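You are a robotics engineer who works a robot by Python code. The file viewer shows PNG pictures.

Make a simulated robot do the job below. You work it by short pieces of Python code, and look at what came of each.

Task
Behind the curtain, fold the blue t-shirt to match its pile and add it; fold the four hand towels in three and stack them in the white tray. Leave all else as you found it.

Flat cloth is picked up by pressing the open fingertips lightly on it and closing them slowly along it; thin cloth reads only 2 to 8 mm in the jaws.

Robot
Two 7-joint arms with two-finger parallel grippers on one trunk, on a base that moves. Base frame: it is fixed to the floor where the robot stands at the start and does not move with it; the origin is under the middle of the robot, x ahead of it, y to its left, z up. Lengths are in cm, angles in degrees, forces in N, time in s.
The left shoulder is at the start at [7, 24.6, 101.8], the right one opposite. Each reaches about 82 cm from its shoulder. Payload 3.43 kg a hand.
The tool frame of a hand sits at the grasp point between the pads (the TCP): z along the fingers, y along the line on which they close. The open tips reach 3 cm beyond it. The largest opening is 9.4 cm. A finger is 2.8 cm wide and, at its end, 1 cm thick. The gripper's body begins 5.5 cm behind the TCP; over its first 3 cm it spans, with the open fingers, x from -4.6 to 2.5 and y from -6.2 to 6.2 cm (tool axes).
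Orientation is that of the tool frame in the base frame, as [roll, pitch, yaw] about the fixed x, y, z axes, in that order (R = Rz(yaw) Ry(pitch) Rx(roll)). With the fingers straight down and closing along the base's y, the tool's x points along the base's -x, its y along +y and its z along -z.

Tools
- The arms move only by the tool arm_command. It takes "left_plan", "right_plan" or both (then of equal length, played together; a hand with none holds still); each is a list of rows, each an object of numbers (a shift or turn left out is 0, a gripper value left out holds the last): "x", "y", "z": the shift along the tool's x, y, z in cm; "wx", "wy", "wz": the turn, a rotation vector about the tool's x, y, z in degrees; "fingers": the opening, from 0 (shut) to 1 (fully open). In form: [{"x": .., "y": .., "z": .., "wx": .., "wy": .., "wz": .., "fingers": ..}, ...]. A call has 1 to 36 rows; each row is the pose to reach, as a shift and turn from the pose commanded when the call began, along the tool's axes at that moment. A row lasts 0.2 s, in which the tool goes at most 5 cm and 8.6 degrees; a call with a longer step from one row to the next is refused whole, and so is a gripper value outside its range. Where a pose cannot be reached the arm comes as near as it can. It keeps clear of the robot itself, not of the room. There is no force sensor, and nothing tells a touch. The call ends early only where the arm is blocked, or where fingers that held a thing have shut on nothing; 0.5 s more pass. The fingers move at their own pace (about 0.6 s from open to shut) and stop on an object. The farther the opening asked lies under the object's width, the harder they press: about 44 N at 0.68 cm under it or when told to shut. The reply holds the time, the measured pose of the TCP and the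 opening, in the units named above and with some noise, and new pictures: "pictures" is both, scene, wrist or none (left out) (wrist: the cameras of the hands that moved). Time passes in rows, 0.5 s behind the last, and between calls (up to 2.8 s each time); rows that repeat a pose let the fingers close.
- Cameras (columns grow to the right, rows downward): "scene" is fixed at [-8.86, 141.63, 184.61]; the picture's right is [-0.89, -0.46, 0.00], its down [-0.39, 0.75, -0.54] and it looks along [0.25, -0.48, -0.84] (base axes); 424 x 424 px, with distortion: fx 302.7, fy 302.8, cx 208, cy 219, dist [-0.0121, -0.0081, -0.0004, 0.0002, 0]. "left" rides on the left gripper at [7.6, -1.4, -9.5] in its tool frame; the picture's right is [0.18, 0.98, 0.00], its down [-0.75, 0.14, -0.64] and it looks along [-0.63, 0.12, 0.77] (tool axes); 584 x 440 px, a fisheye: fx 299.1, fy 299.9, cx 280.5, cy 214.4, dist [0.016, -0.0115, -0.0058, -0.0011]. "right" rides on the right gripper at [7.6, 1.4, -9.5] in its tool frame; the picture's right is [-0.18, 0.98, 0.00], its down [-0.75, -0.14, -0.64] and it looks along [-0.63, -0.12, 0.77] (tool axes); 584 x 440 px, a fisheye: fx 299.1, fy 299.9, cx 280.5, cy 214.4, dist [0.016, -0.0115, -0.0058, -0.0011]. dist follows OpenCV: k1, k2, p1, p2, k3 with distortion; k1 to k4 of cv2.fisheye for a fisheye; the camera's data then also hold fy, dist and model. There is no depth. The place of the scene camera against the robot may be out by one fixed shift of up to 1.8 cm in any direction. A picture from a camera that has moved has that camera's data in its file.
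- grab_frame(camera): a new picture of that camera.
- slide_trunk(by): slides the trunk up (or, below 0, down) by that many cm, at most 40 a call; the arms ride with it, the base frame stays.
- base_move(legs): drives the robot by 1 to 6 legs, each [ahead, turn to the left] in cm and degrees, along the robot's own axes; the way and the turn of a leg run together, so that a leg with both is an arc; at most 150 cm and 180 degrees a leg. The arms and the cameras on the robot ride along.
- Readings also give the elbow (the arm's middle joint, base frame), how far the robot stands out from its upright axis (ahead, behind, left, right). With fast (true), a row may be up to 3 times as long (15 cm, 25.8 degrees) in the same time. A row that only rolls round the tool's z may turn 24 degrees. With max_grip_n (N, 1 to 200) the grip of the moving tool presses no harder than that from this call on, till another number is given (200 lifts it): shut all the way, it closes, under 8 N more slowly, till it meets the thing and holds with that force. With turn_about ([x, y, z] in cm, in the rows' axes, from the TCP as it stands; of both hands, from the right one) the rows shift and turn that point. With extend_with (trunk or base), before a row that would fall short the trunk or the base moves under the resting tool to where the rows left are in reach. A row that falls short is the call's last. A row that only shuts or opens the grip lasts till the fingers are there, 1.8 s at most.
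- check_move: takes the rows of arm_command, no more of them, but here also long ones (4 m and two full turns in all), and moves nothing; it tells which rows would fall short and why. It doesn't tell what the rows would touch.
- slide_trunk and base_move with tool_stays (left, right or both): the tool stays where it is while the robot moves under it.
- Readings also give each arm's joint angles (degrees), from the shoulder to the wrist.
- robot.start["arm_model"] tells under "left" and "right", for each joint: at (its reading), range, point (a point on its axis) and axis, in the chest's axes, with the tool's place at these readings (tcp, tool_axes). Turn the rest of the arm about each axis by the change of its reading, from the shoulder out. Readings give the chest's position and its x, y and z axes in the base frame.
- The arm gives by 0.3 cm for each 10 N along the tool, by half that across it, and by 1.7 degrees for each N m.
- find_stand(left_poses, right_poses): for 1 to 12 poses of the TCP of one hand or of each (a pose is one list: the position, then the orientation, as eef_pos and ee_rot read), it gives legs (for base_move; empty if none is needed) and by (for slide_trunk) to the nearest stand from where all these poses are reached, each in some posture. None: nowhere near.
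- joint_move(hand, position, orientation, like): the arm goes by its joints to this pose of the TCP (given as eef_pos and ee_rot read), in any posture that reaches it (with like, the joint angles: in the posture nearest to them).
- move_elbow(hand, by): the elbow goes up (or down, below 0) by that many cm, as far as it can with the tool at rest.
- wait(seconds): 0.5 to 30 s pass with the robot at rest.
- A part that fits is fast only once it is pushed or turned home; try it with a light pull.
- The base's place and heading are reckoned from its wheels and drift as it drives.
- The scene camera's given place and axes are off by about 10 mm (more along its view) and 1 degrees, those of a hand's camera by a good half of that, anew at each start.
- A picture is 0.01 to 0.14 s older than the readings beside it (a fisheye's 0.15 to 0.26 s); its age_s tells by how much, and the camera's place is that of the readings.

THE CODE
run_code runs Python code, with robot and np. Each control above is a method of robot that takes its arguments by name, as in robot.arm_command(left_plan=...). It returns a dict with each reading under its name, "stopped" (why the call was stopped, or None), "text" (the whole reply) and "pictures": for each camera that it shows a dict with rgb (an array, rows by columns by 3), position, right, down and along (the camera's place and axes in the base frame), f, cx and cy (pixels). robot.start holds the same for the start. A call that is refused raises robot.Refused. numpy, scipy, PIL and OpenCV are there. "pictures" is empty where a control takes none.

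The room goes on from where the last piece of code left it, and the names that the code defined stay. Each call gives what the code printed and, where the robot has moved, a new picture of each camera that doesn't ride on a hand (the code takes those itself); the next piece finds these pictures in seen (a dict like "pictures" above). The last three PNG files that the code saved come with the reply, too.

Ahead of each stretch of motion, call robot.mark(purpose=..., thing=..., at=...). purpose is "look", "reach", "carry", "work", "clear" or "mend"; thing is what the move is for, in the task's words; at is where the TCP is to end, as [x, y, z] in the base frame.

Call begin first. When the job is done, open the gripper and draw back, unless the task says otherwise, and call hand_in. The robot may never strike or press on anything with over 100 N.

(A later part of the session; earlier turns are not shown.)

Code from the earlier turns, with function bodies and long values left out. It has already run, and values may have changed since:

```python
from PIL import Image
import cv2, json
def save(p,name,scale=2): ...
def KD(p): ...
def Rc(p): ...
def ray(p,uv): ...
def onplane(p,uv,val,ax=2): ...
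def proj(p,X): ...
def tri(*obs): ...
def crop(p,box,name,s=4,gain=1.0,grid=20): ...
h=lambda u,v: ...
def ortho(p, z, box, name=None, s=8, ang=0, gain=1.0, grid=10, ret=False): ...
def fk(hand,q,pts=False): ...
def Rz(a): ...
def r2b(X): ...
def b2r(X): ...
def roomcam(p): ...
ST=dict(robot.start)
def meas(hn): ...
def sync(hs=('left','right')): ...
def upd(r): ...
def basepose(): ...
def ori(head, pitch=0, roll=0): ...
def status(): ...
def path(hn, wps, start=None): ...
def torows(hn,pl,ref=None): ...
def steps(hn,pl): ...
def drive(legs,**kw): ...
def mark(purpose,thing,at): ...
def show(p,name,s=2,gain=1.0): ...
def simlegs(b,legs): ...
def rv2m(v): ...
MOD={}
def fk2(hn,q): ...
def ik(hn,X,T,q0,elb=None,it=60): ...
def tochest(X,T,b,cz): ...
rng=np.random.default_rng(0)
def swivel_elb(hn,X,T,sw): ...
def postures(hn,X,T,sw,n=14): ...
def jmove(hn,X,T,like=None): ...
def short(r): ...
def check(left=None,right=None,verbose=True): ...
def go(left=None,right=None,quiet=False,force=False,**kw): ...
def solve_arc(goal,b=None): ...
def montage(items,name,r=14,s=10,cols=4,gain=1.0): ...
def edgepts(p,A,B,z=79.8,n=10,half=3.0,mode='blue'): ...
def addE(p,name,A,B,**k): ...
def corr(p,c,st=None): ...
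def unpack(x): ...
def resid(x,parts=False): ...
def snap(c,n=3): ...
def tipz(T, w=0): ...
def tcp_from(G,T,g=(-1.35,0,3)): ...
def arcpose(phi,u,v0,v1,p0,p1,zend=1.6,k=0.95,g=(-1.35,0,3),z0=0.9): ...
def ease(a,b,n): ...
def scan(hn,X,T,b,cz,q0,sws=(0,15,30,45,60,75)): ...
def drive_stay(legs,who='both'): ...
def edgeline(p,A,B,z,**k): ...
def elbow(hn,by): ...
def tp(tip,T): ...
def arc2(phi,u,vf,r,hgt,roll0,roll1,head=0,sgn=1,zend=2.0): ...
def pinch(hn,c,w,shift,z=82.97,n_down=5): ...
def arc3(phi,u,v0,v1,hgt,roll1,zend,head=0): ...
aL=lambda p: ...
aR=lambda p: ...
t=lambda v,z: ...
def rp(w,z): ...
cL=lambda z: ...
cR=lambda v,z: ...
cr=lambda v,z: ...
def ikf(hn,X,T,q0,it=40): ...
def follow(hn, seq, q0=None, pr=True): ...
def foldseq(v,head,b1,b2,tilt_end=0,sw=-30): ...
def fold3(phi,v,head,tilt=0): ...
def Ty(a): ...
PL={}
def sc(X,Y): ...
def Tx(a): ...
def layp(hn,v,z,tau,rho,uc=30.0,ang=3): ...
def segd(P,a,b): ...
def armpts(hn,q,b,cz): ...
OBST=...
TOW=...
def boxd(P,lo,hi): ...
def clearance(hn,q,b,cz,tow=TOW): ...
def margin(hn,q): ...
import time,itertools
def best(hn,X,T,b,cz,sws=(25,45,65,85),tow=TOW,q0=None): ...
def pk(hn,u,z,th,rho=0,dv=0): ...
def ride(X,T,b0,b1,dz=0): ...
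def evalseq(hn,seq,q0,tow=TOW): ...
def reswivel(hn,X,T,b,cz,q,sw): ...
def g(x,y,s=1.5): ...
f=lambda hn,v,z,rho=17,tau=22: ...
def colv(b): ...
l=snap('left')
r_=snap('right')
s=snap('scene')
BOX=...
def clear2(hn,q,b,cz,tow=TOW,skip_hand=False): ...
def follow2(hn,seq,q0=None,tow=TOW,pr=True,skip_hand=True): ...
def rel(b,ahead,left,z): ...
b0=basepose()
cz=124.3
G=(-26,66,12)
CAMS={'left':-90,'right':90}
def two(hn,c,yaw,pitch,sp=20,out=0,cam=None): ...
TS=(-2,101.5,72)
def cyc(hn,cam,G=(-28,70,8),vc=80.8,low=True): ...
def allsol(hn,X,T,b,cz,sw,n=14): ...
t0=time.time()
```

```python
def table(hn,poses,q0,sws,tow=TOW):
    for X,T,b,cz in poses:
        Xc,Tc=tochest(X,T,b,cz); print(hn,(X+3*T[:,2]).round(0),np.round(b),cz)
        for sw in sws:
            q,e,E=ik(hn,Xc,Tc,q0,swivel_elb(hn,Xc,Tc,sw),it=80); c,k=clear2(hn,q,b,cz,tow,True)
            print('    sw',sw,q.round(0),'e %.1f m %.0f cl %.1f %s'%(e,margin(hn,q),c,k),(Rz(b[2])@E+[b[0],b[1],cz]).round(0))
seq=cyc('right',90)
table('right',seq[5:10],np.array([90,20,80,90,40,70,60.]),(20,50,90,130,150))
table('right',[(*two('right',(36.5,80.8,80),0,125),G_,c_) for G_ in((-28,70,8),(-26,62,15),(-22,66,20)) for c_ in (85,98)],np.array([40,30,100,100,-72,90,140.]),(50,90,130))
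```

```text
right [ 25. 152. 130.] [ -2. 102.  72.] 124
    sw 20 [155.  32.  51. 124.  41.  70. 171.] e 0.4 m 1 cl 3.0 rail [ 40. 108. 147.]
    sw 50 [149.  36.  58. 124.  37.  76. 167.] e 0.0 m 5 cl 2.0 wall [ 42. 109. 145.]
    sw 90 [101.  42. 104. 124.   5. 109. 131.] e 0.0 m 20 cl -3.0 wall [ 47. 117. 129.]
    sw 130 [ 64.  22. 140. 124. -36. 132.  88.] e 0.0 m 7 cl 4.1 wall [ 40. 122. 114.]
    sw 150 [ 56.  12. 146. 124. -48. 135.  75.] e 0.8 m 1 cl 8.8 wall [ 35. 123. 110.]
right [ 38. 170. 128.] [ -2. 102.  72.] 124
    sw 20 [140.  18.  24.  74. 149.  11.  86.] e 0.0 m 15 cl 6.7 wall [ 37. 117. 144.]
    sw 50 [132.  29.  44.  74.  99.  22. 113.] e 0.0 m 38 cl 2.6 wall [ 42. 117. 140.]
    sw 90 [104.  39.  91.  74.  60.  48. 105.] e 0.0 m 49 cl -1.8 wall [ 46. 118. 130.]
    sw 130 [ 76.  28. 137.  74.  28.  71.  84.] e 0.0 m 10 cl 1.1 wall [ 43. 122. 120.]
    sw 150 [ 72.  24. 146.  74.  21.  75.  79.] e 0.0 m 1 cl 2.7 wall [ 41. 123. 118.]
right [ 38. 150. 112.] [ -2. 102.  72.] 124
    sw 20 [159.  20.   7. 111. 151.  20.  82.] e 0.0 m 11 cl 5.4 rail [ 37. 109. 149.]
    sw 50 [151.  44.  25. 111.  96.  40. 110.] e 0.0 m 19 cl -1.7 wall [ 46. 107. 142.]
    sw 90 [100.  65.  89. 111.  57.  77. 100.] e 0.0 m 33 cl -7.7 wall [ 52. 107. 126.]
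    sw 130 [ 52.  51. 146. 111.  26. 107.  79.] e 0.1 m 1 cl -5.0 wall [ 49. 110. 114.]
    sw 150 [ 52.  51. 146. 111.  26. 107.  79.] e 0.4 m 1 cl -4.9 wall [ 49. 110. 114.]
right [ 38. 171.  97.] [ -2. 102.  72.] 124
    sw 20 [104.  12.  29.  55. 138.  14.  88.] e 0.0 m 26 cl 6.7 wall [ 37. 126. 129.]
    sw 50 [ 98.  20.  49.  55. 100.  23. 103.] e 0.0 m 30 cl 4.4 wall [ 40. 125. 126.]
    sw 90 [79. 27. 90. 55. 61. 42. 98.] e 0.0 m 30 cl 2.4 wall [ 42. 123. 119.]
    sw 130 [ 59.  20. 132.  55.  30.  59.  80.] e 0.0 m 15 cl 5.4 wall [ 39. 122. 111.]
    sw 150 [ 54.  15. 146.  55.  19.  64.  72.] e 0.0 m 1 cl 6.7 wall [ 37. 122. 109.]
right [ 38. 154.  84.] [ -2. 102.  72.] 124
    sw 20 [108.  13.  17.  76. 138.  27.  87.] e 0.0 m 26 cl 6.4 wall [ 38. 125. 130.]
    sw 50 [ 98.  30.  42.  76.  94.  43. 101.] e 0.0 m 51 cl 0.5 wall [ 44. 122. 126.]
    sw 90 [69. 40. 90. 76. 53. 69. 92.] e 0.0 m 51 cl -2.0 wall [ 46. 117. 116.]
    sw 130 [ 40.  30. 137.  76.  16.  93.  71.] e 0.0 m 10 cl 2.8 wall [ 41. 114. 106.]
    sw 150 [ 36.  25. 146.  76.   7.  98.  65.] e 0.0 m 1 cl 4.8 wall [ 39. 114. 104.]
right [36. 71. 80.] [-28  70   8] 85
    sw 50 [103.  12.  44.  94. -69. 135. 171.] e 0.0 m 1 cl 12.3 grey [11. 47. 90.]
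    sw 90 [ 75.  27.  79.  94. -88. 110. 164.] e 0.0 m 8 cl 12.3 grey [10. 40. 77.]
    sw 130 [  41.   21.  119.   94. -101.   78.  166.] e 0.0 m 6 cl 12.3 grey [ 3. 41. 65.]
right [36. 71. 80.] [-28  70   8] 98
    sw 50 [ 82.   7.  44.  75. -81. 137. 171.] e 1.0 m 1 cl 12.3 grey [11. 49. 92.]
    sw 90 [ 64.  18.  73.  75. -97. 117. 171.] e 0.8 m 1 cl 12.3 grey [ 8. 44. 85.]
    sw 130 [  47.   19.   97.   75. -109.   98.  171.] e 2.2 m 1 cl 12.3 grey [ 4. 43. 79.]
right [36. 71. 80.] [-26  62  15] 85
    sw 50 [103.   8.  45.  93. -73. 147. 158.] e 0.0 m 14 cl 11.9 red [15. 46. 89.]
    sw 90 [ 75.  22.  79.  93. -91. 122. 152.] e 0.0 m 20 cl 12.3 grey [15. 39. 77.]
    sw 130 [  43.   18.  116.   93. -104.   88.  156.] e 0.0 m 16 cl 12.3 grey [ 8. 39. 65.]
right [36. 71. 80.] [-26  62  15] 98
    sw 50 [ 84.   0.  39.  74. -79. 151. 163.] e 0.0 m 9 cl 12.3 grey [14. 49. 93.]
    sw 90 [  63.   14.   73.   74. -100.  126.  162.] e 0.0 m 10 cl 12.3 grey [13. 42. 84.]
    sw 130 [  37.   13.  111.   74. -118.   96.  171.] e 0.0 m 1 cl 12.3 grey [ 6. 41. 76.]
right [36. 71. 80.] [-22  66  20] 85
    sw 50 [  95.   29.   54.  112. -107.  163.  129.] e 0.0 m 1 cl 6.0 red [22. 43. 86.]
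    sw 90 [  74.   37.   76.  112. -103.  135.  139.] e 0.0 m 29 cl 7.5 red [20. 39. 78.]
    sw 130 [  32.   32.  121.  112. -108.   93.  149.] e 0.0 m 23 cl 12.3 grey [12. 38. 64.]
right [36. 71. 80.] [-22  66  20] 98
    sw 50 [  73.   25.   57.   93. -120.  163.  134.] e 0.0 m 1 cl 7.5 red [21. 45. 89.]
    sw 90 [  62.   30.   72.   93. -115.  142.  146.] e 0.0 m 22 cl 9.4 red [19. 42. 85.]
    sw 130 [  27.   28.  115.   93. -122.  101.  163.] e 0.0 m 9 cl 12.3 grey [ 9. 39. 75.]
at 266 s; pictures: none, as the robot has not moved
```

```python
TS=(-4,101,68)
def cyc(hn,cam,G,vc,low,czg,TS=TS):
    t=lambda *a,**k: two(hn,*a,cam=cam,**k)
    zg=80 if low else 114; ug=36.5 if low else 41; pg=125 if low else 120
    mid=((G[0]+TS[0])/2+3,(G[1]+TS[1])/2-3,(G[2]+TS[2])/2); q3=((mid[0]+TS[0])/2+1,(mid[1]+TS[1])/2-1,(mid[2]+TS[2])/2)
    D=lambda b,z,cz: (*t(rel(b,60,0,z),b[2],65),b,cz)
    return [D(TS,112,124),D(G,112,124),D(G,112-124+czg,czg),(*t((ug-5,vc,zg-3),0,pg),G,czg),(*t((ug,vc,zg),0,pg),G,czg),(*t((ug-15,vc,zg+4),0,100),G,czg),(*t((8,vc,min(zg+8,czg+4)),0,45),G,czg),
      (*t((8,vc,min(zg+8,czg+4)+124-czg),0,45),G,124),D(G,131,124),D(mid,131,124),D(q3,131,124),D(TS,131,124),
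      (*t((28.5,170,128),90,65),TS,124),(*t((28.5,150,112),90,15),TS,124),(*t((28.5,171,97),90,45),TS,124),(*t((28.5,153.5,84),90,15),TS,124),D(TS,112,124)]
def summ(hn,seq,q):
    out=follow(hn,seq,q,pr=False)
    return [round(margin(hn,o[0])-10*o[1]) for o in out],[round(clear2(hn,o[0],s_[2],s_[3],TOW,True)[0]) for o,s_ in zip(out,seq)],round(max(abs(o[0][5]) for o in out)),out[-1][0].round(0)
for hn in('left','right'):
    for cam in(-90,90):
        for low,czg in((True,84),(False,118)):
            seq=cyc(hn,cam,(-35,66,12),80.8,low,czg)
            for q in allsol(hn,*seq[0],30 if hn=='right' else 45,10):
                m,c,j6,qe=summ(hn,seq,q)
                print(hn,cam,low,q.round(0),'j6',j6,'end',qe); 
                if min(m)>-30: print('      m',m,'\n      cl',c)
```

```text
left -90 True [ 133.   24.   43.  121. -124.  -71.   51.] j6 118 end [ 131.   26.   45.  121. -124.  -72.   49.]
      m [23, 23, 23, 17, 13, 11, 15, 15, 27, 27, 27, 27, 23, 28, 18, 21, 23] 
      cl [27, 30, 3, 3, 4, 4, 2, 33, 30, 30, 37, 35, 27, 27, 17, 9, 27]
left -90 True [ 133.   24.   43.  121.   17.   71. -169.] j6 118 end [ 150.   -0.   26.  121.   26.   51. -136.]
left -90 False [ 133.   24.   43.  121.   17.   71. -169.] j6 100 end [ 150.   -0.   26.  121.   26.   51. -136.]
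left -90 False [ 133.   24.   43.  121. -124.  -71.   51.] j6 101 end [ 131.   26.   45.  121. -124.  -72.   49.]
      m [23, 23, 23, 13, 9, 9, 15, 15, 27, 27, 27, 27, 23, 28, 18, 21, 23] 
      cl [27, 30, 28, 11, 6, 26, 32, 33, 30, 30, 37, 35, 27, 27, 17, 9, 27]
left 90 True [133.  24.  43. 121.  17.  71.  11.] j6 113 end [130.  27.  46. 121.  15.  73.   7.]
      m [23, 23, 23, 30, 29, 17, 15, 15, 27, 27, 27, 27, 23, 29, 20, 23, 23] 
      cl [27, 30, 3, -1, 0, 3, 2, 33, 30, 30, 37, 35, 27, 27, 17, 9, 27]
left 90 False [133.  24.  43. 121.  17.  71.  11.] j6 98 end [130.  27.  46. 121.  15.  73.   7.]
      m [23, 23, 23, 32, 29, 27, 15, 15, 27, 27, 27, 27, 23, 29, 20, 23, 23] 
      cl [27, 30, 28, 11, 6, 26, 32, 33, 30, 30, 37, 35, 27, 27, 17, 9, 27]
right -90 True [142.  14.  34. 121.  22.  62.  26.] j6 136 end [ 99.  41.  76. 121.  -1.  89. -22.]
      m [23, 23, 23, 16, 22, 22, 25, 25, 31, 31, 31, 31, 39, 59, 14, 41, 23] 
      cl [8, 26, 22, 18, 12, 25, 29, 34, 26, 1, -5, 0, 2, -2, 7, 1, -2]
right -90 True [ 142.   14.   34.  121. -125.  -62. -121.] j6 137 end [ 147.    5.   29.  121. -126.  -55. -114.]
      m [23, 23, 23, 20, 18, 22, 21, 21, 9, 9, 9, 10, 18, 3, 14, 10, 23] 
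      cl [8, 26, 22, 18, 12, 25, 33, 40, 26, 7, 2, 3, 7, 7, 7, 7, 10]
right -90 False [142.  14.  34. 121.  22.  62.  26.] j6 119 end [114.  37.  62. 121.   6.  83. -10.]
      m [23, 23, 23, 16, 20, 29, 25, 25, 31, 31, 31, 31, 39, 51, 14, 41, 23] 
      cl [8, 26, 25, 11, 6, 26, 37, 38, 26, 5, -2, 1, 2, -1, 7, 2, 0]
right -90 False [ 142.   14.   34.  121. -125.  -62. -121.] j6 119 end [ 147.    5.   29.  121. -126.  -55. -114.]
      m [23, 23, 23, 20, 18, 29, 18, 18, 9, 9, 10, 10, 18, 3, 14, 10, 23] 
      cl [8, 26, 25, 11, 6, 26, 40, 40, 26, 8, 3, 3, 7, 7, 7, 7, 10]
right 90 True [ 142.   14.   34.  121.   22.   62. -154.] j6 133 end [ 152.   -5.   24.  121.   26.   47. -130.]
right 90 True [ 142.   14.   34.  121. -125.  -62.   59.] j6 137 end [ 105.   40.   70.  121. -127.  -87.   34.]
      m [23, 23, 23, 20, 18, 22, 21, 21, 31, 31, 31, 31, 39, 56, 14, 41, 23] 
      cl [8, 26, 22, 18, 12, 25, 33, 40, 26, 4, -2, 1, 2, -2, 7, 2, -1]
right 90 False [ 142.   14.   34.  121.   22.   62. -154.] j6 118 end [ 152.   -5.   24.  121.   26.   47. -130.]
right 90 False [ 142.   14.   34.  121. -125.  -62.   59.] j6 119 end [ 109.   39.   66.  121. -127.  -85.   36.]
      m [23, 23, 23, 20, 18, 29, 18, 18, 31, 31, 31, 31, 39, 54, 14, 41, 23] 
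      cl [8, 26, 25, 11, 6, 26, 40, 40, 26, 5, -1, 1, 2, -1, 7, 2, -1]
at 266 s; pictures: none, as the robot has not moved
```

```python
CAMS={'left':-90,'right':-90}
b0=basepose(); cz=ST['chest position'][2]
def simplan(hn,pl,b=None,cz=None,q0=None,step=3,tow=None,pr=True):
    b=b or basepose(); cz=cz or ST['chest position'][2]
    idx=sorted(set(list(range(step-1,len(pl),step))+[len(pl)-1]))
    return follow2(hn,[(pl[i][0],pl[i][1],b,cz) for i in idx],q0,TOW if tow is None else tow,pr)[-1][0]
XL,TL=two('left',rel(b0,58,2,116),b0[2],70); XR,TR=two('right',rel(b0,58,2,116),b0[2],70)
Tm=Rz(75)@Ty(-22)@ori(180)
PL['left']=path('left',[(12,tp([6,147,108],Rz(40)@Ty(-0)@np.eye(3)@np.eye(3)@Rz(-40)@Rz(75)@Ty(-35)@ori(-90)),Rz(75)@Ty(-35)@ori(-90),3.2),(13,XL,TL,3.2)])
PL['right']=path('right',[(12,tp([27,144,108],Tm),Tm,3.2),(13,XR,TR,3.2)])
print(check(PL['left'],PL['right']))
qs={hn:simplan(hn,PL[hn]) for hn in PL}
legs=[[-20,-8],[-26,-47]]; sl=simlegs(b0,legs); G=tuple(sl[-1]); print(np.round(G,1),max(colv(b) for b in sl))
for hn in PL:
    seq=[(*ride(*PL[hn][-1][:2],b0,tuple(b)),tuple(b),cz) for b in sl[10::10]]
    seq+=[(*ride(*PL[hn][-1][:2],b0,G,-39),G,cz-39),(*two(hn,(30,80.8,75),0,120),G,cz-39),(*two(hn,(36.5,80.8,80),0,127),G,cz-39)]
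    follow2(hn,seq,qs[hn])
```

```text
left 25 rows, max step 1.8 cm 3.3 deg
right 25 rows, max step 1.3 cm 7.3 deg
every row is in reach
True
  l [ 15. 138. 103.] hd 68 q [109.   5.  72.  95. -61. -80.  43.] e 0.0 m 28 cl 29.9 pile elb [-20. 141. 133.]
  l [ 11. 141. 104.] hd 68 q [114.  10.  70. 103. -66. -82.  43.] e 0.0 m 33 cl 31.3 trayL elb [-23. 141. 135.]
  l [  8. 144. 106.] hd 68 q [118.  15.  68. 110. -72. -84.  41.] e 0.0 m 34 cl 32.2 trayL elb [-26. 141. 137.]
  l [  6. 147. 108.] hd 68 q [121.  20.  66. 115. -79. -86.  40.] e 0.0 m 29 cl 32.8 trayL elb [-28. 141. 138.]
  l [  4. 150. 110.] hd 68 q [123.  25.  63. 120. -89. -86.  41.] e 0.0 m 24 cl 33.4 trayL elb [-31. 141. 138.]
  l [  3. 152. 112.] hd 68 q [ 124.   30.   61.  124. -100.  -85.   42.] e 0.0 m 20 cl 32.2 curtain elb [-34. 141. 138.]
  l [  1. 155. 114.] hd 68 q [ 125.   35.   58.  127. -111.  -85.   42.] e 0.0 m 17 cl 29.8 curtain elb [-36. 141. 137.]
  l [  0. 157. 115.] hd 68 q [ 125.   39.   56.  128. -123.  -84.   43.] e 0.0 m 16 cl 27.9 curtain elb [-38. 141. 137.]
  l [  0. 158. 116.] hd 68 q [ 124.   40.   55.  128. -127.  -84.   43.] e 0.0 m 16 cl 27.4 curtain elb [-39. 141. 136.]
  r [ 35. 138. 103.] hd 68 q [136.  42.  33. 108.  83.  72.  75.] e 0.0 m 34 cl 1.8 rail elb [ 38. 106. 139.]
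  r [ 32. 140. 105.] hd 68 q [137.  40.  36. 109.  82.  68.  64.] e 0.0 m 33 cl 2.6 rail elb [ 38. 107. 140.]
  r [ 30. 142. 106.] hd 68 q [137.  40.  39. 110.  83.  65.  51.] e 0.0 m 33 cl 3.0 rail elb [ 37. 107. 140.]
  r [ 27. 144. 108.] hd 68 q [137.  40.  42. 111.  84.  61.  36.] e 0.0 m 33 cl 3.1 rail elb [ 37. 107. 140.]
  r [ 25. 146. 110.] hd 68 q [141.  30.  40. 114.  73.  60.  36.] e 0.0 m 29 cl 7.4 rail elb [ 34. 109. 143.]
  r [ 23. 147. 112.] hd 68 q [145.  21.  39. 117.  61.  60.  36.] e 0.0 m 25 cl 10.9 rail elb [ 30. 110. 146.]
  r [ 21. 149. 114.] hd 68 q [148.  13.  37. 121.  47.  60.  36.] e 0.0 m 22 cl 13.7 rail elb [ 26. 111. 147.]
  r [ 19. 150. 115.] hd 68 q [151.   5.  34. 123.  31.  61.  36.] e 0.0 m 19 cl 15.8 rail elb [ 22. 112. 149.]
  r [ 19. 150. 116.] hd 68 q [152.   3.  33. 124.  25.  61.  36.] e 0.0 m 18 cl 16.3 rail elb [ 21. 112. 149.]
[-39.7  66.8  12.9] 97.94449786291243
  l [  0. 148. 116.] hd 64 q [ 124.   40.   55.  128. -127.  -84.   43.] e 0.0 m 16 cl 26.2 curtain elb [-40. 134. 136.]
  l [ -1. 138. 116.] hd 60 q [ 124.   40.   55.  128. -127.  -84.   43.] e 0.0 m 16 cl 24.6 curtain elb [-41. 126. 136.]
  l [ 12. 116. 116.] hd 36 q [ 124.   40.   55.  128. -127.  -84.   43.] e 0.0 m 16 cl 29.0 curtain elb [-30. 122. 136.]
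  l [ 14.  91. 116.] hd 13 q [ 124.   40.   55.  128. -127.  -84.   43.] e 0.0 m 16 cl 27.6 curtain elb [-22. 113. 136.]
  l [14. 91. 77.] hd 13 q [ 124.   40.   55.  128. -127.  -84.   43.] e 0.0 m 16 cl 2.4 table elb [-22. 113.  97.]
  l [30. 91. 75.] hd 13 q [ 106.  -10.    9.   73. -150. -105.  119.] e 0.0 m 13 cl 3.7 table elb [-10.  93.  90.]
  l [36. 91. 80.] hd 13 q [  95.  -15.   -1.   43. -151.  -89.  116.] e 0.0 m 8 cl 3.8 table elb [-9. 91. 85.]
  r [ 18. 139. 116.] hd 64 q [152.   3.  33. 124.  25.  61.  36.] e 0.0 m 18 cl 17.8 green elb [ 18. 100. 149.]
  r [ 17. 128. 116.] hd 60 q [152.   3.  33. 124.  25.  61.  36.] e 0.0 m 18 cl 21.9 green elb [ 13.  89. 149.]
  r [ 23. 100. 116.] hd 36 q [152.   3.  33. 124.  25.  61.  36.] e 0.0 m 18 cl 25.3 green elb [  5.  66. 149.]
  r [ 19.  72. 116.] hd 13 q [152.   3.  33. 124.  25.  61.  36.] e 0.0 m 18 cl 33.4 green elb [-12.  48. 149.]
  r [19. 72. 77.] hd 13 q [152.   3.  33. 124.  25.  61.  36.] e 0.0 m 18 cl 28.8 table elb [-12.  48. 110.]
  r [30. 71. 75.] hd 13 q [107.  -7.  21.  81. -32. 125.  19.] e 0.0 m 16 cl 20.5 grey elb [-1. 55. 91.]
  r [36. 71. 80.] hd 13 q [102.  -4.  23.  62. -33. 112.  23.] e 0.0 m 19 cl 12.3 grey elb [-0. 54. 89.]
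at 266 s; pictures: scene
```

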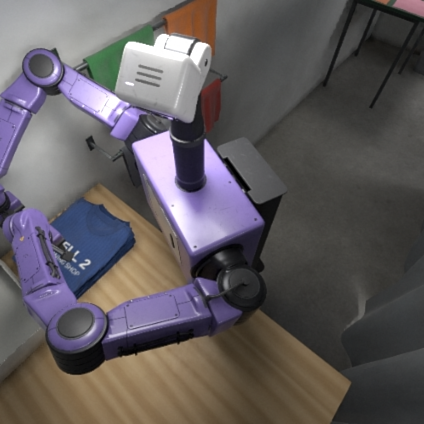

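```python
from scipy.optimize import least_squares
def biarc(goal,b=None,sign=1,gain=1.0):
    b=b or basepose(); D=np.hypot(goal[0]-b[0],goal[1]-b[1]); dth=goal[2]-b[2]
    def fres(p):
        e=simlegs(b,[[p[0],p[1]],[p[2],dth-p[1]]])[-1]; return [e[0]-goal[0],e[1]-goal[1],0.03*(p[0]-p[2])]
    p=least_squares(fres,[sign*D/2,dth/2,sign*D/2]).x
    return [[p[0]*gain,p[1]],[p[2]*gain,dth-p[1]]]
legs=biarc((-33,62,14),sign=-1); print(np.round(legs,1))
sl=simlegs(b0,legs)
for hn in PL:
    seq=[(*ride(*PL[hn][-1][:2],b0,tuple(b)),tuple(b),cz) for b in sl[10::10]]; G=tuple(sl[-1])
    seq+=[(*ride(*PL[hn][-1][:2],b0,G,-37),G,cz-37),(*two(hn,(30,80.8,75),0,120),G,cz-37),(*two(hn,(36.5,80.8,80),0,127),G,cz-37)]
    follow2(hn,seq,qs[hn])
```

```text
[[-23.2   9. ]
 [-23.2 -62.9]]
  l [ -8. 148. 116.] hd 72 q [ 124.   40.   55.  128. -127.  -84.   43.] e 0.0 m 16 cl 20.3 curtain elb [-46. 128. 136.]
  l [-16. 137. 116.] hd 77 q [ 124.   40.   55.  128. -127.  -84.   43.] e 0.0 m 16 cl 14.3 curtain elb [-52. 114. 136.]
  l [  9. 117. 116.] hd 45 q [ 124.   40.   55.  128. -127.  -84.   43.] e 0.0 m 16 cl 30.3 curtain elb [-33. 116. 136.]
  l [ 20.  88. 116.] hd 14 q [ 124.   40.   55.  128. -127.  -84.   43.] e 0.0 m 16 cl 31.5 green elb [-16. 109. 136.]
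  l [20. 88. 79.] hd 14 q [ 124.   40.   55.  128. -127.  -84.   43.] e 0.0 m 16 cl 6.5 table elb [-16. 109.  99.]
  l [30. 91. 75.] hd 14 q [ 109.   -5.    7.   88. -146. -122.  130.] e 0.0 m 18 cl 4.7 table elb [-4. 91. 94.]
  l [36. 91. 80.] hd 14 q [ 105.   -9.    4.   68. -149. -110.  127.] e 0.0 m 14 cl 5.4 table elb [-3. 90. 92.]
  r [ 11. 142. 116.] hd 72 q [152.   3.  33. 124.  25.  61.  36.] e 0.0 m 18 cl 18.7 green elb [ 16. 103. 149.]
  r [  3. 132. 116.] hd 77 q [152.   3.  33. 124.  25.  61.  36.] e 0.0 m 18 cl 22.2 green elb [ 12.  94. 149.]
  r [ 23. 103. 116.] hd 45 q [152.   3.  33. 124.  25.  61.  36.] e 0.0 m 18 cl 23.4 green elb [ 11.  67. 149.]
  r [ 25.  68. 116.] hd 14 q [152.   3.  33. 124.  25.  61.  36.] e 0.0 m 18 cl 26.7 orange elb [ -5.  44. 149.]
  r [25. 68. 79.] hd 14 q [152.   3.  33. 124.  25.  61.  36.] e 0.0 m 18 cl 22.7 red elb [ -5.  44. 112.]
  r [30. 71. 75.] hd 14 q [104.  -9.  29.  86. -46. 144.  -0.] e 0.0 m 14 cl 20.4 grey elb [ 6. 52. 92.]
  r [36. 71. 80.] hd 14 q [100.  -3.  33.  72. -48. 129.   5.] e 0.0 m 20 cl 12.3 grey elb [ 7. 50. 90.]
at 266 s; pictures: none, as the robot has not moved
```

```python
mark('reach','grey hand towel: its bottom edge',[34,80.8,78])
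go(PL['left'],PL['right'])
l=snap('left'); r_=snap('right'); TRAYV=(l,r_)
drive([[-31,0],[-15.5,-54]])
l=snap('left'); r_=snap('right'); s=snap('scene'); FAR=(l,r_,s)
show(l,'l.png',1.5,1.2); show(r_,'r.png',1.5,1.2); ortho(s,85,(5,55,92,180),'os.png',s=10,gain=1.3,grid=5)
```

```text
t 271.9 stopped None base [-10.58  99.74  67.9 ] chest z 124.33 out [59.0, 27.0, 49.0, 32.0]
  left [ -0.99 155.35 116.99] err [-0.06 -0.03 -0.04] rot err 0.2 w 3.17 elbow [-38.62 140.79 136.4 ] q [ 124.   39.   55.  127. -127.  -83.   43.]
  right [ 17.52 147.81 117.  ] err [-0.08 -0.04 -0.03] rot err 0.2 w 3.1 elbow [ 21.15 111.35 148.5 ] q [151.   5.  33. 124.  25.  61.  35.]
t 276.5 stopped None base [-33.31  61.31  15.8 ] chest z 124.33 out [59.0, 27.0, 49.0, 32.0]
  left [ 16.91  88.08 116.94] err [0. 0. 0.] rot err 0.0 w 3.17 elbow [-17.96 108.58 136.5 ] q [ 124.   39.   55.  127. -127.  -83.   43.]
  right [ 22.39  68.88 117.02] err [0. 0. 0.] rot err 0.0 w 3.1 elbow [ -4.08  43.32 148.5 ] q [151.   5.  33. 124.  25.  61.  35.]
at 277 s; pictures: scene, l.png, r.png, os.png
```

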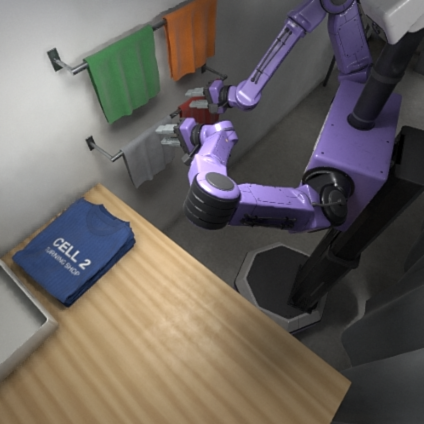

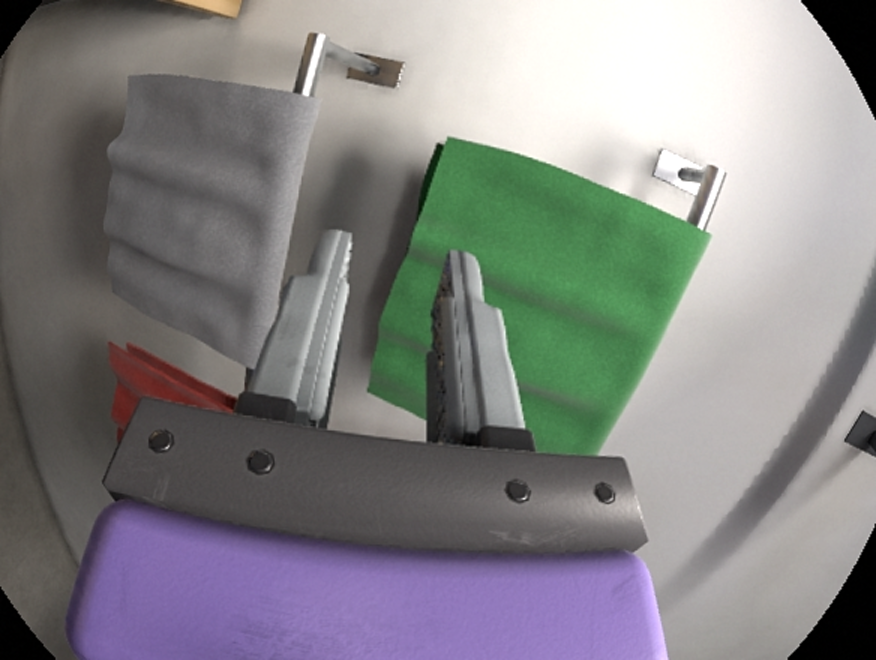

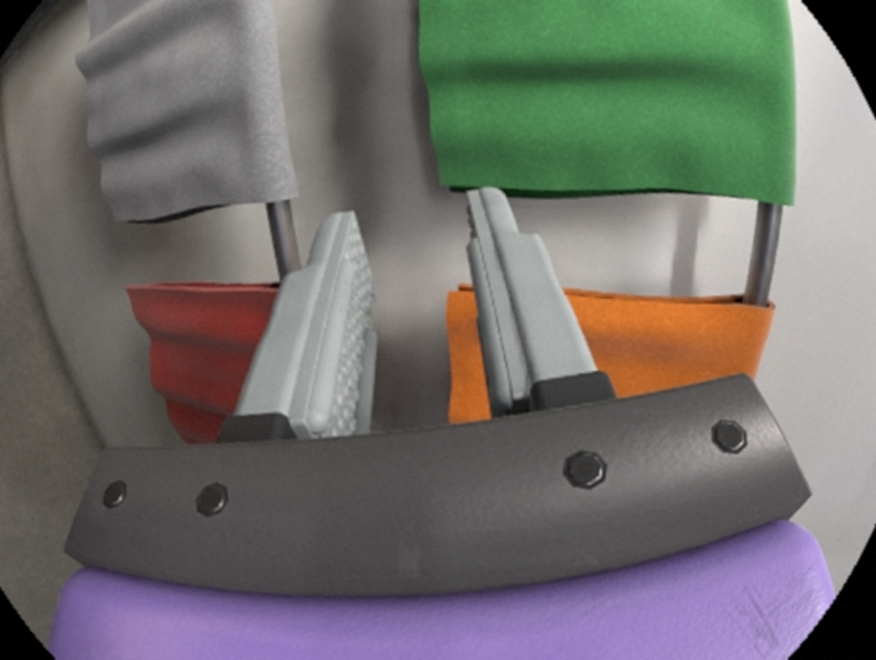

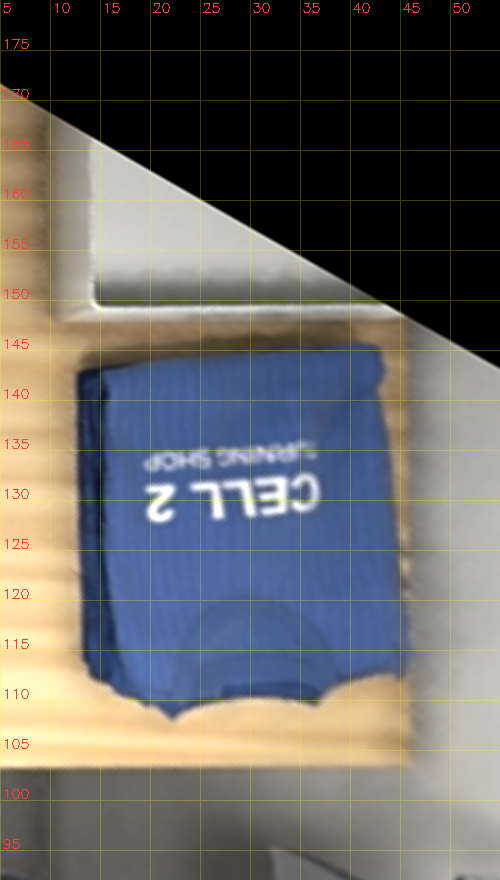

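```python
r=robot.slide_trunk(by=-37); upd(r); sync(); status()
l=snap('left'); r_=snap('right'); MID=(l,r_)
for hn in('left','right'):
    PL[hn]=path(hn,[(11,*two(hn,(30,80.8,74.5),2,120),3.2)])
print(check(PL['left'],PL['right']))
for hn in PL: simplan(hn,PL[hn])
show(l,'l.png',1.5,1.2); show(r_,'r.png',1.5,1.2)
```

```text
t 281.6 stopped None base [-33.3   61.31  15.8 ] chest z 87.28 out [59.0, 27.0, 49.0, 32.0]
  left [16.93 87.97 80.08] err [0. 0. 0.] rot err 0.0 w 3.17 elbow [-17.96 108.58  99.4 ] q [ 124.   39.   55.  127. -127.  -83.   43.]
  right [22.38 68.78 80.09] err [0. 0. 0.] rot err 0.0 w 3.1 elbow [ -4.2  43.4 111.5] q [151.   5.  33. 124.  25.  61.  35.]
left 11 rows, max step 1.2 cm 4.7 deg
right 11 rows, max step 0.8 cm 4.7 deg
every row is in reach
True
  l [23. 89. 78.] hd 16 q [ 121.   36.   46.  123. -151.  -84.   58.] e 0.0 m 13 cl 4.8 table elb [-16. 108.  98.]
  l [25. 90. 77.] hd 16 q [ 129.    3.   19.  113. -151.  -96.  104.] e 0.0 m 13 cl 7.2 table elb [-10.  94. 103.]
  l [28. 90. 75.] hd 16 q [ 117.   -6.   11.   98. -147. -112.  121.] e 0.0 m 17 cl 6.2 table elb [-6. 91. 98.]
  l [30. 91. 74.] hd 16 q [ 108.   -6.    8.   85. -147. -120.  127.] e 0.0 m 17 cl 5.1 table elb [-5. 91. 93.]
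  r [27. 70. 78.] hd 16 q [142.  -5.  30. 119.  10.  82.  40.] e 0.0 m 18 cl 22.4 grey elb [ -2.  49. 108.]
  r [28. 70. 77.] hd 16 q [127.  -6.  29. 111.  -9. 109.  28.] e 0.0 m 17 cl 21.3 grey elb [  2.  50. 103.]
  r [30. 71. 75.] hd 16 q [113.  -7.  28.  97. -31. 131.  12.] e 0.0 m 16 cl 20.6 grey elb [ 5. 52. 96.]
  r [30. 71. 74.] hd 16 q [103.  -6.  29.  86. -48. 143.   0.] e 0.0 m 17 cl 20.0 red elb [ 6. 52. 91.]
at 282 s; pictures: scene, l.png, r.png
```

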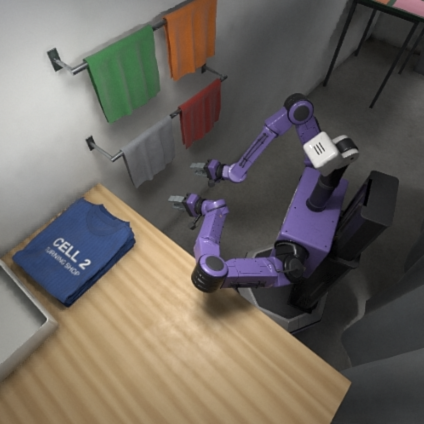

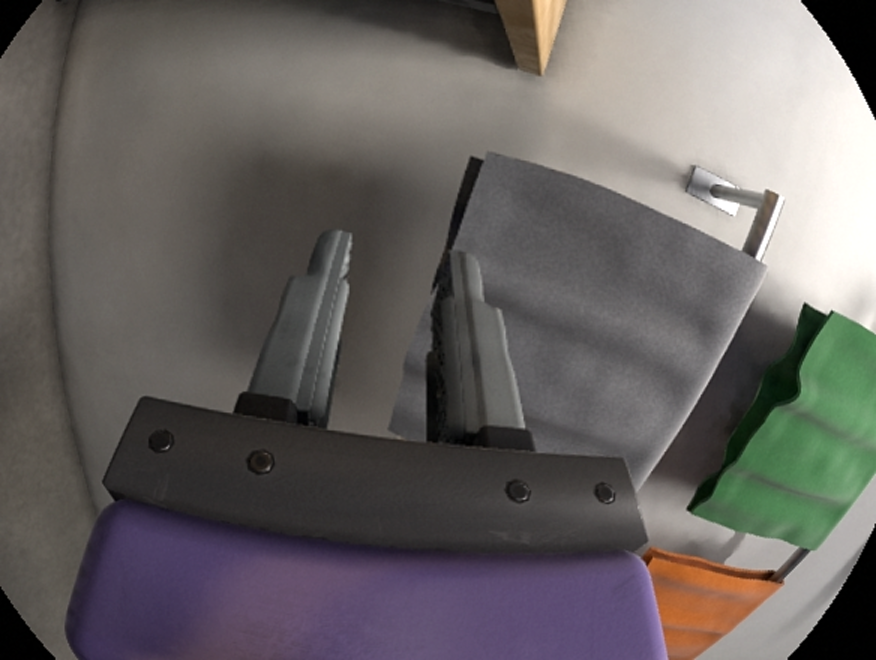

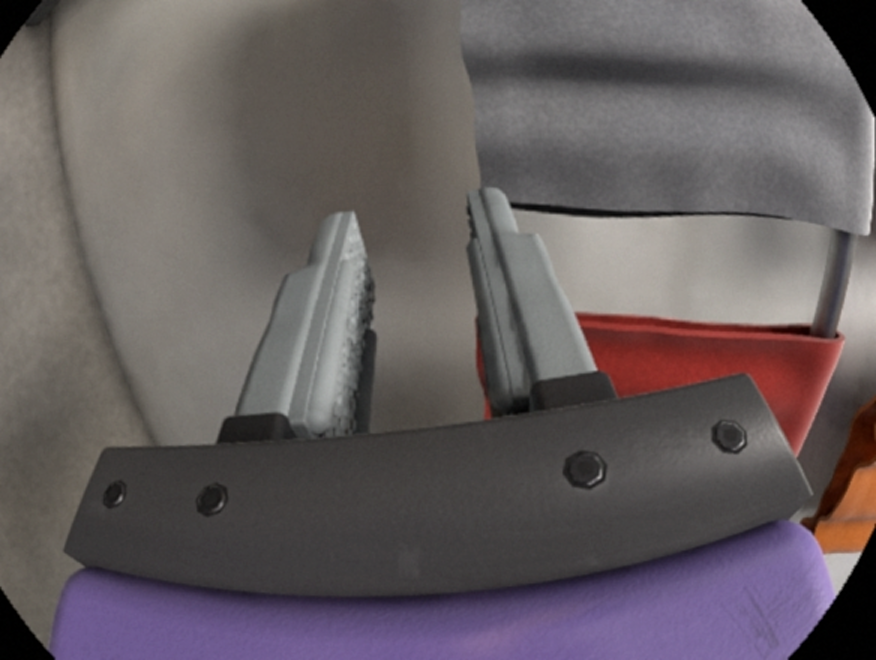

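```python
for hn in('left','right'):
    PL[hn]=path(hn,[(6,*two(hn,(27,79.5,75.5),7,98),3.2),(6,*two(hn,(32,80.6,74),0,124),3.2)])
go(PL['left'],PL['right'])
l=snap('left',5); r_=snap('right',5); NEAR=(l,r_)
show(l,'l.png',2,1.3); show(r_,'r.png',2,1.3)
print(l['position'],r_['position'])
```

```text
t 284.5 stopped None base [-33.31  61.31  15.8 ] chest z 87.42 out [72.0, 27.0, 31.0, 32.0]
  left [29.42 90.65 72.28] err [-0.1   0.05 -0.04] rot err 0.1 w 3.17 elbow [-5.29 94.52 89.2 ] q [  99.    1.   17.   73. -162. -115.  120.]
  right [29.46 70.58 72.36] err [-0.05 -0.02  0.04] rot err 0.2 w 3.1 elbow [ 3.26 57.08 90.6 ] q [103. -20.  13.  78. -26. 137.  16.]
[21.85 99.51 66.14] [21.81 77.25 68.63]
at 285 s; pictures: scene, l.png, r.png
```

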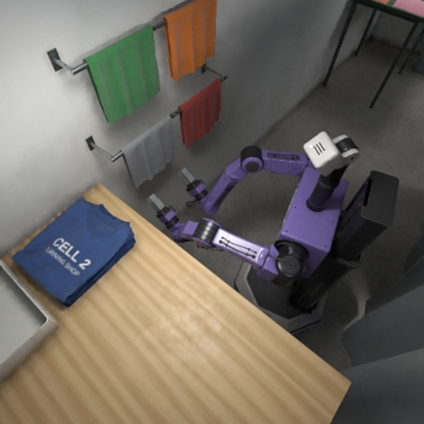

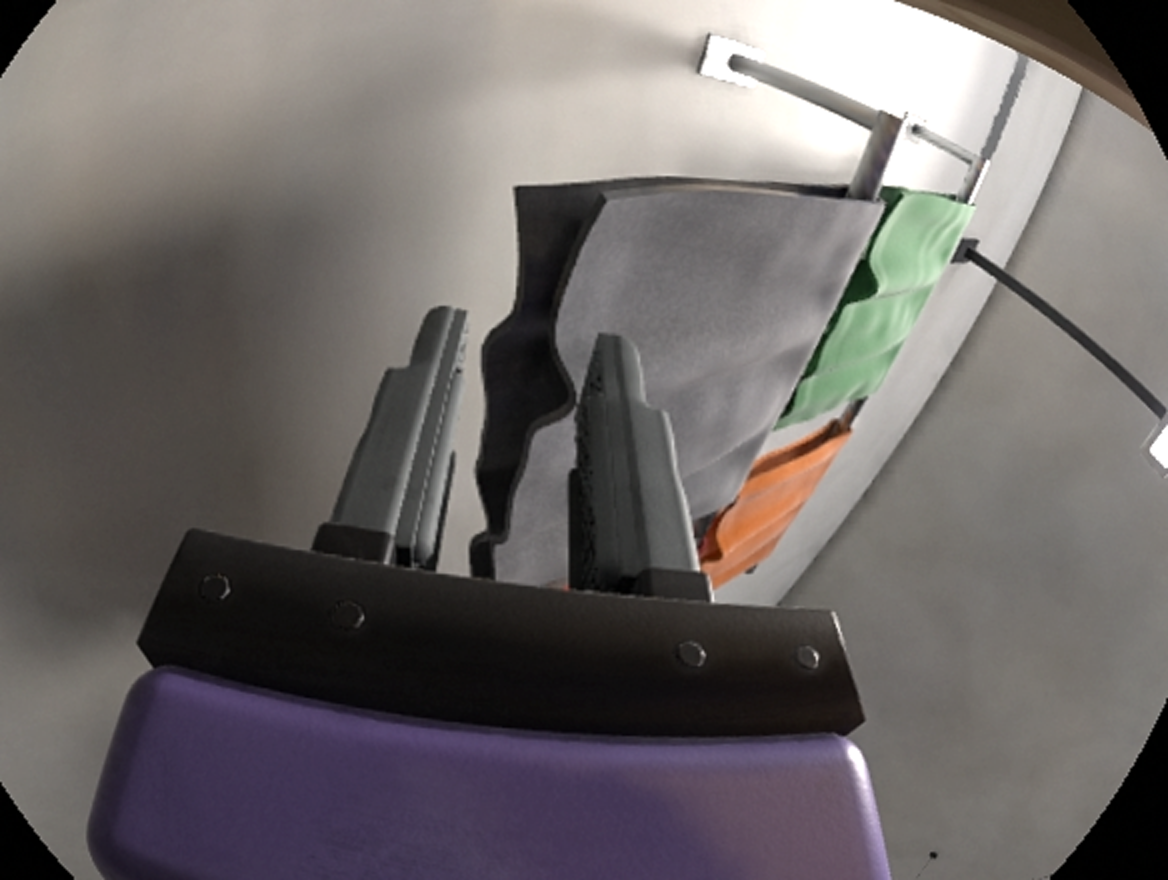

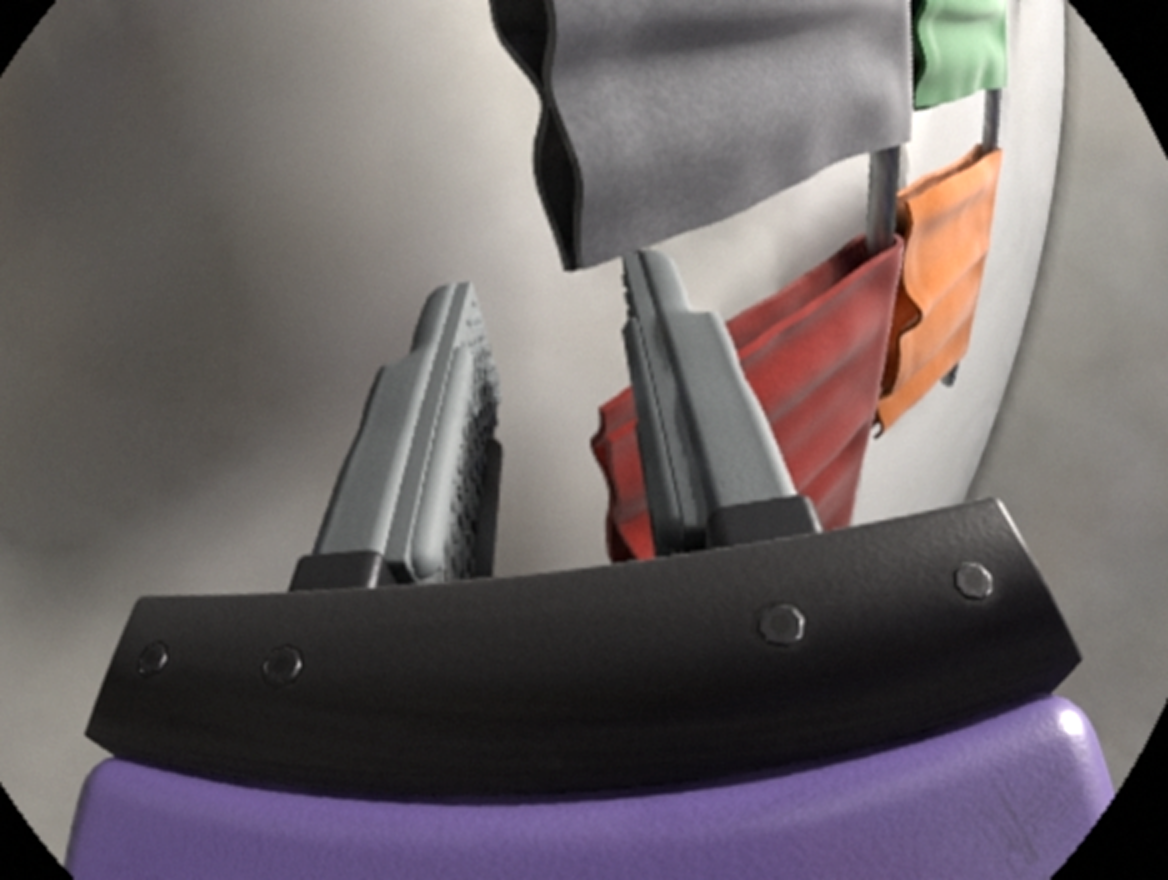

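```python
print('front L',tri((l,h(603,195)),(MID[0],g(487,152)),(FAR[0],g(129,75))))
print('back L',tri((l,h(514,186)),(MID[0],g(470,157))))
print('front R',tri((r_,h(579,268)),(FAR[1],g(115,221)),(MID[0],g(388,430))))
print('rail end',tri((l,h(893,116)),(MID[0],g(774,193)),(FAR[0],g(317,36))))
ortho(l,78.7,(28,46,64,98),'ol.png',s=26,gain=2.2,grid=2); ortho(r_,78.7,(28,46,64,98),'or.png',s=26,gain=1.8,grid=2)
```

```text
front L (array([36.21, 93.75, 78.77]), array([0.11, 0.17, 0.14]))
back L (array([38.96, 92.96, 77.21]), array([0.09, 0.09]))
front R (array([37.36, 68.83, 78.07]), array([0.17, 0.2 , 0.25]))
rail end (array([37.66, 99.27, 99.57]), array([0.16, 0.16, 0.11]))
at 285 s; pictures: ol.png, or.png
```

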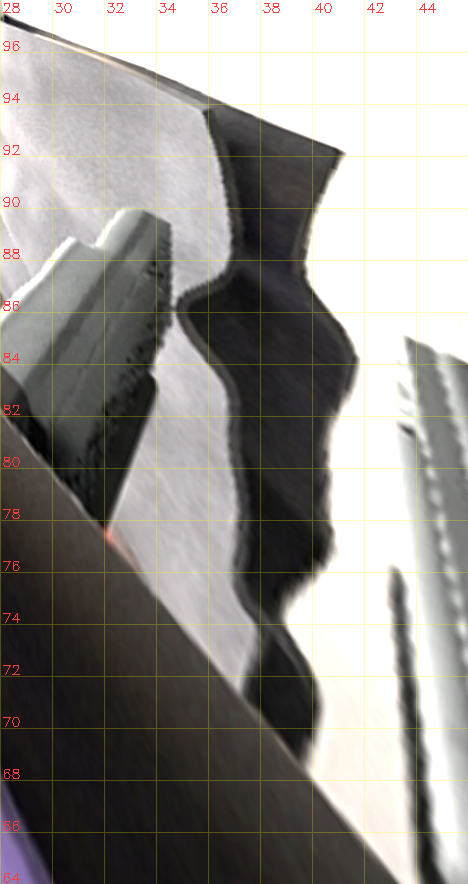

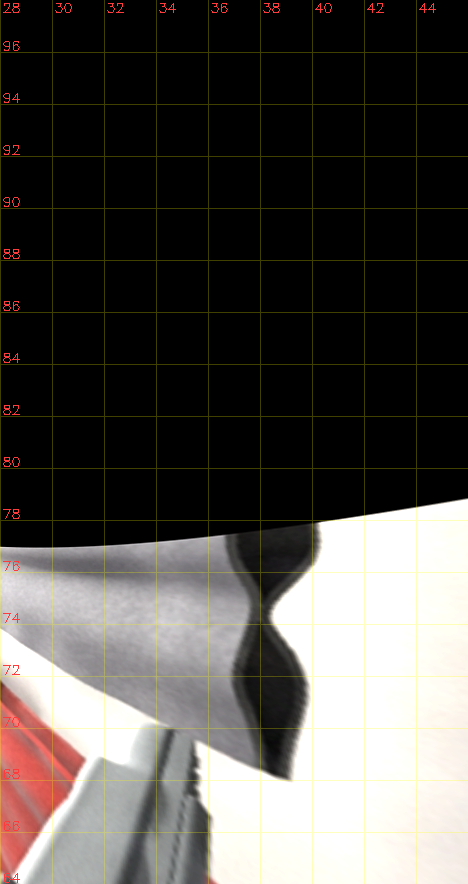

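```python
def one(hn,tip,pitch,yaw=0,out=0):
    T=Rz(yaw)@Ty(-pitch)@Tx(-out)@ori(CAMS[hn]); return tp(tip,T),T
def byR(hn,R_,pitch,w,yaw=0):
    # pose from the place of the rear (lower) finger's inner tip edge
    a=np.radians(180-pitch); n=Rz(yaw)@np.array([np.cos(a),0,-np.sin(a)]); return one(hn,np.array(R_,float)-n*w/2,pitch,yaw)
PL['left']=path('left',[(3,*byR('left',(35.6,91.4,77.3),127,3.2),3.2),(3,*byR('left',(37.9,91.4,78.1),128,3.2),3.2),(3,*byR('left',(38.4,91.4,79.9),128,3.2),3.2),(1,None,None,3.2)])
PL['right']=path('right',[(10,*one('right',(33,71.5,76),127),3.2)])
print(check(PL['left'],PL['right'])); simplan('left',PL['left'])
go(PL['left'],PL['right'])
l=snap('left',5); r_=snap('right',5)
show(l,'l.png',2,1.5); show(r_,'r.png',1.5,1.3)
```

```text
left 10 rows, max step 2.2 cm 1.0 deg
right 10 rows, max step 0.2 cm 0.3 deg
every row is in reach
True
  l [35. 91. 79.] hd 16 q [ 103.   -9.    4.   68. -149. -112.  129.] e 0.0 m 14 cl 5.0 table elb [-5. 90. 91.]
  l [37. 91. 79.] hd 16 q [ 100.  -11.    1.   59. -150. -106.  127.] e 0.0 m 12 cl 5.3 table elb [-4. 89. 89.]
  l [37. 91. 81.] hd 16 q [ 102.  -11.    1.   60. -150. -104.  127.] e 0.0 m 12 cl 5.2 table elb [-4. 89. 90.]
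  l [37. 91. 81.] hd 16 q [ 102.  -11.    1.   60. -150. -104.  127.] e 0.0 m 12 cl 5.2 table elb [-4. 89. 90.]
t 287.1 stopped None base [-33.3   61.31  15.8 ] chest z 87.27 out [78.0, 27.0, 31.0, 31.0]
  left [35.   91.36 79.2 ] err [-0.05 -0.04 -0.11] rot err 0.2 w 3.17 elbow [-4.52 89.97 90.4 ] q [ 102.  -10.    5.   60. -153. -104.  124.]
  right [30.58 71.47 74.15] err [-0.03 -0.03 -0.04] rot err 0.1 w 3.1 elbow [ 4.49 55.32 90.1 ] q [102. -15.  18.  74. -36. 139.   9.]
at 287 s; pictures: scene, l.png, r.png
```

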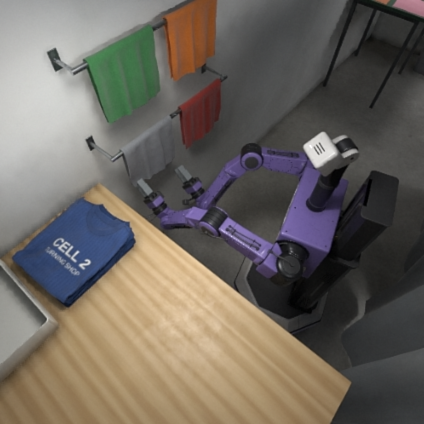

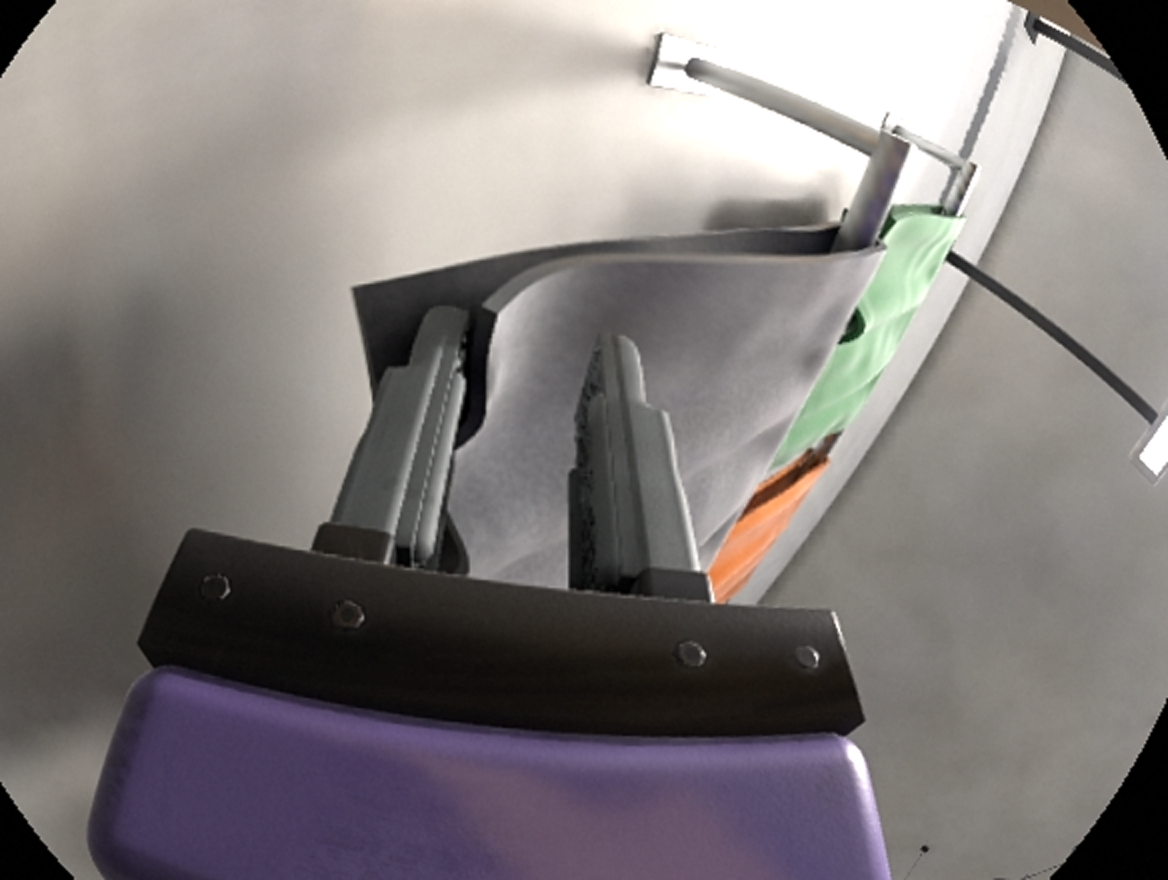

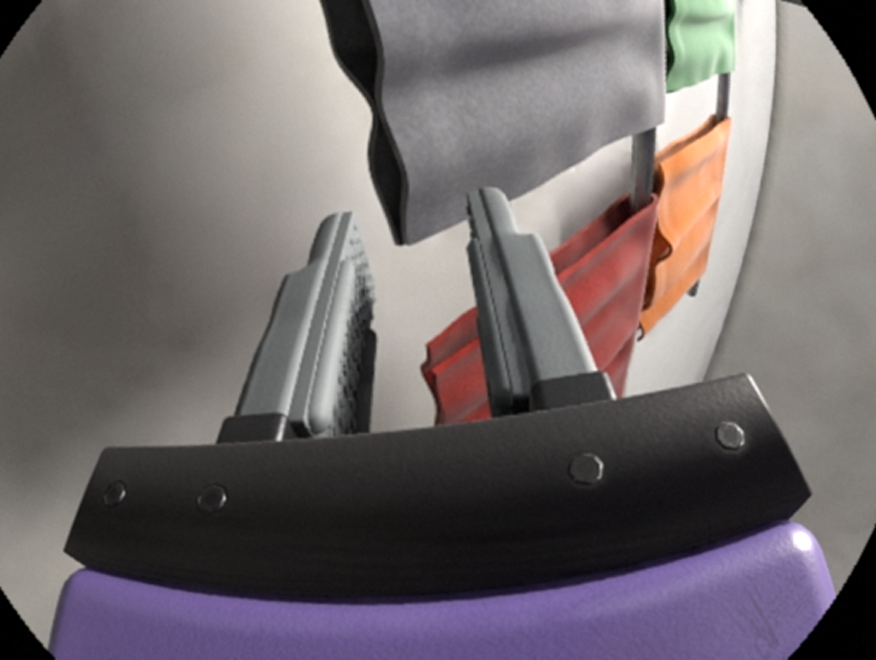

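```python
def intool(p,uv,y):
    X,T=p['tool']; o=T.T@(np.array(p['position'])-X); d=ray(p,uv)@T; t=(y-o[1])/d[:,1]; return o+d*t[:,None]
def drawtool(p,pts,img,s=2,col=(255,0,0)):
    X,T=p['tool']; uv=proj(p,X+np.array(pts)@T.T)
    for a,b in zip(uv[:-1],uv[1:]): cv2.line(img,tuple(((a+.5)*s).astype(int)),tuple(((b+.5)*s).astype(int)),col,1)
def padview(p,name,s=4,box=(170,90,400,320),gain=1.5,depths=(0,1,2,3)):
    a=cv2.resize(np.clip(p['rgb']*float(gain),0,255).astype(np.uint8),None,fx=s,fy=s,interpolation=cv2.INTER_CUBIC); w=p['w']/2
    for y in(-w,w):
        for dd,col in zip(depths,((255,0,0),(255,255,0),(0,255,0),(0,255,255))): drawtool(p,[(-1.4,y,3-dd),(1.4,y,3-dd)],a,s,col)
    Image.fromarray(a[box[1]*s:box[3]*s,box[0]*s:box[2]*s]).save(name)
padview(l,'c.png',gain=2)
for y in(-1.4,-1.2): print(intool(l,[h(490,315),h(488,370),h(484,415),h(458,445)],y).round(2))
```

```text
[[  -5.8    -1.4    15.72]
 [ -40.2    -1.4    59.81]
 [-293.69   -1.4   357.  ]
 [  -0.48   -1.4     0.46]]
[[   0.01   -1.2     5.68]
 [ -20.8    -1.2    32.34]
 [-174.11   -1.2   212.08]
 [   3.22   -1.2    -3.55]]
at 287 s; pictures: c.png
```

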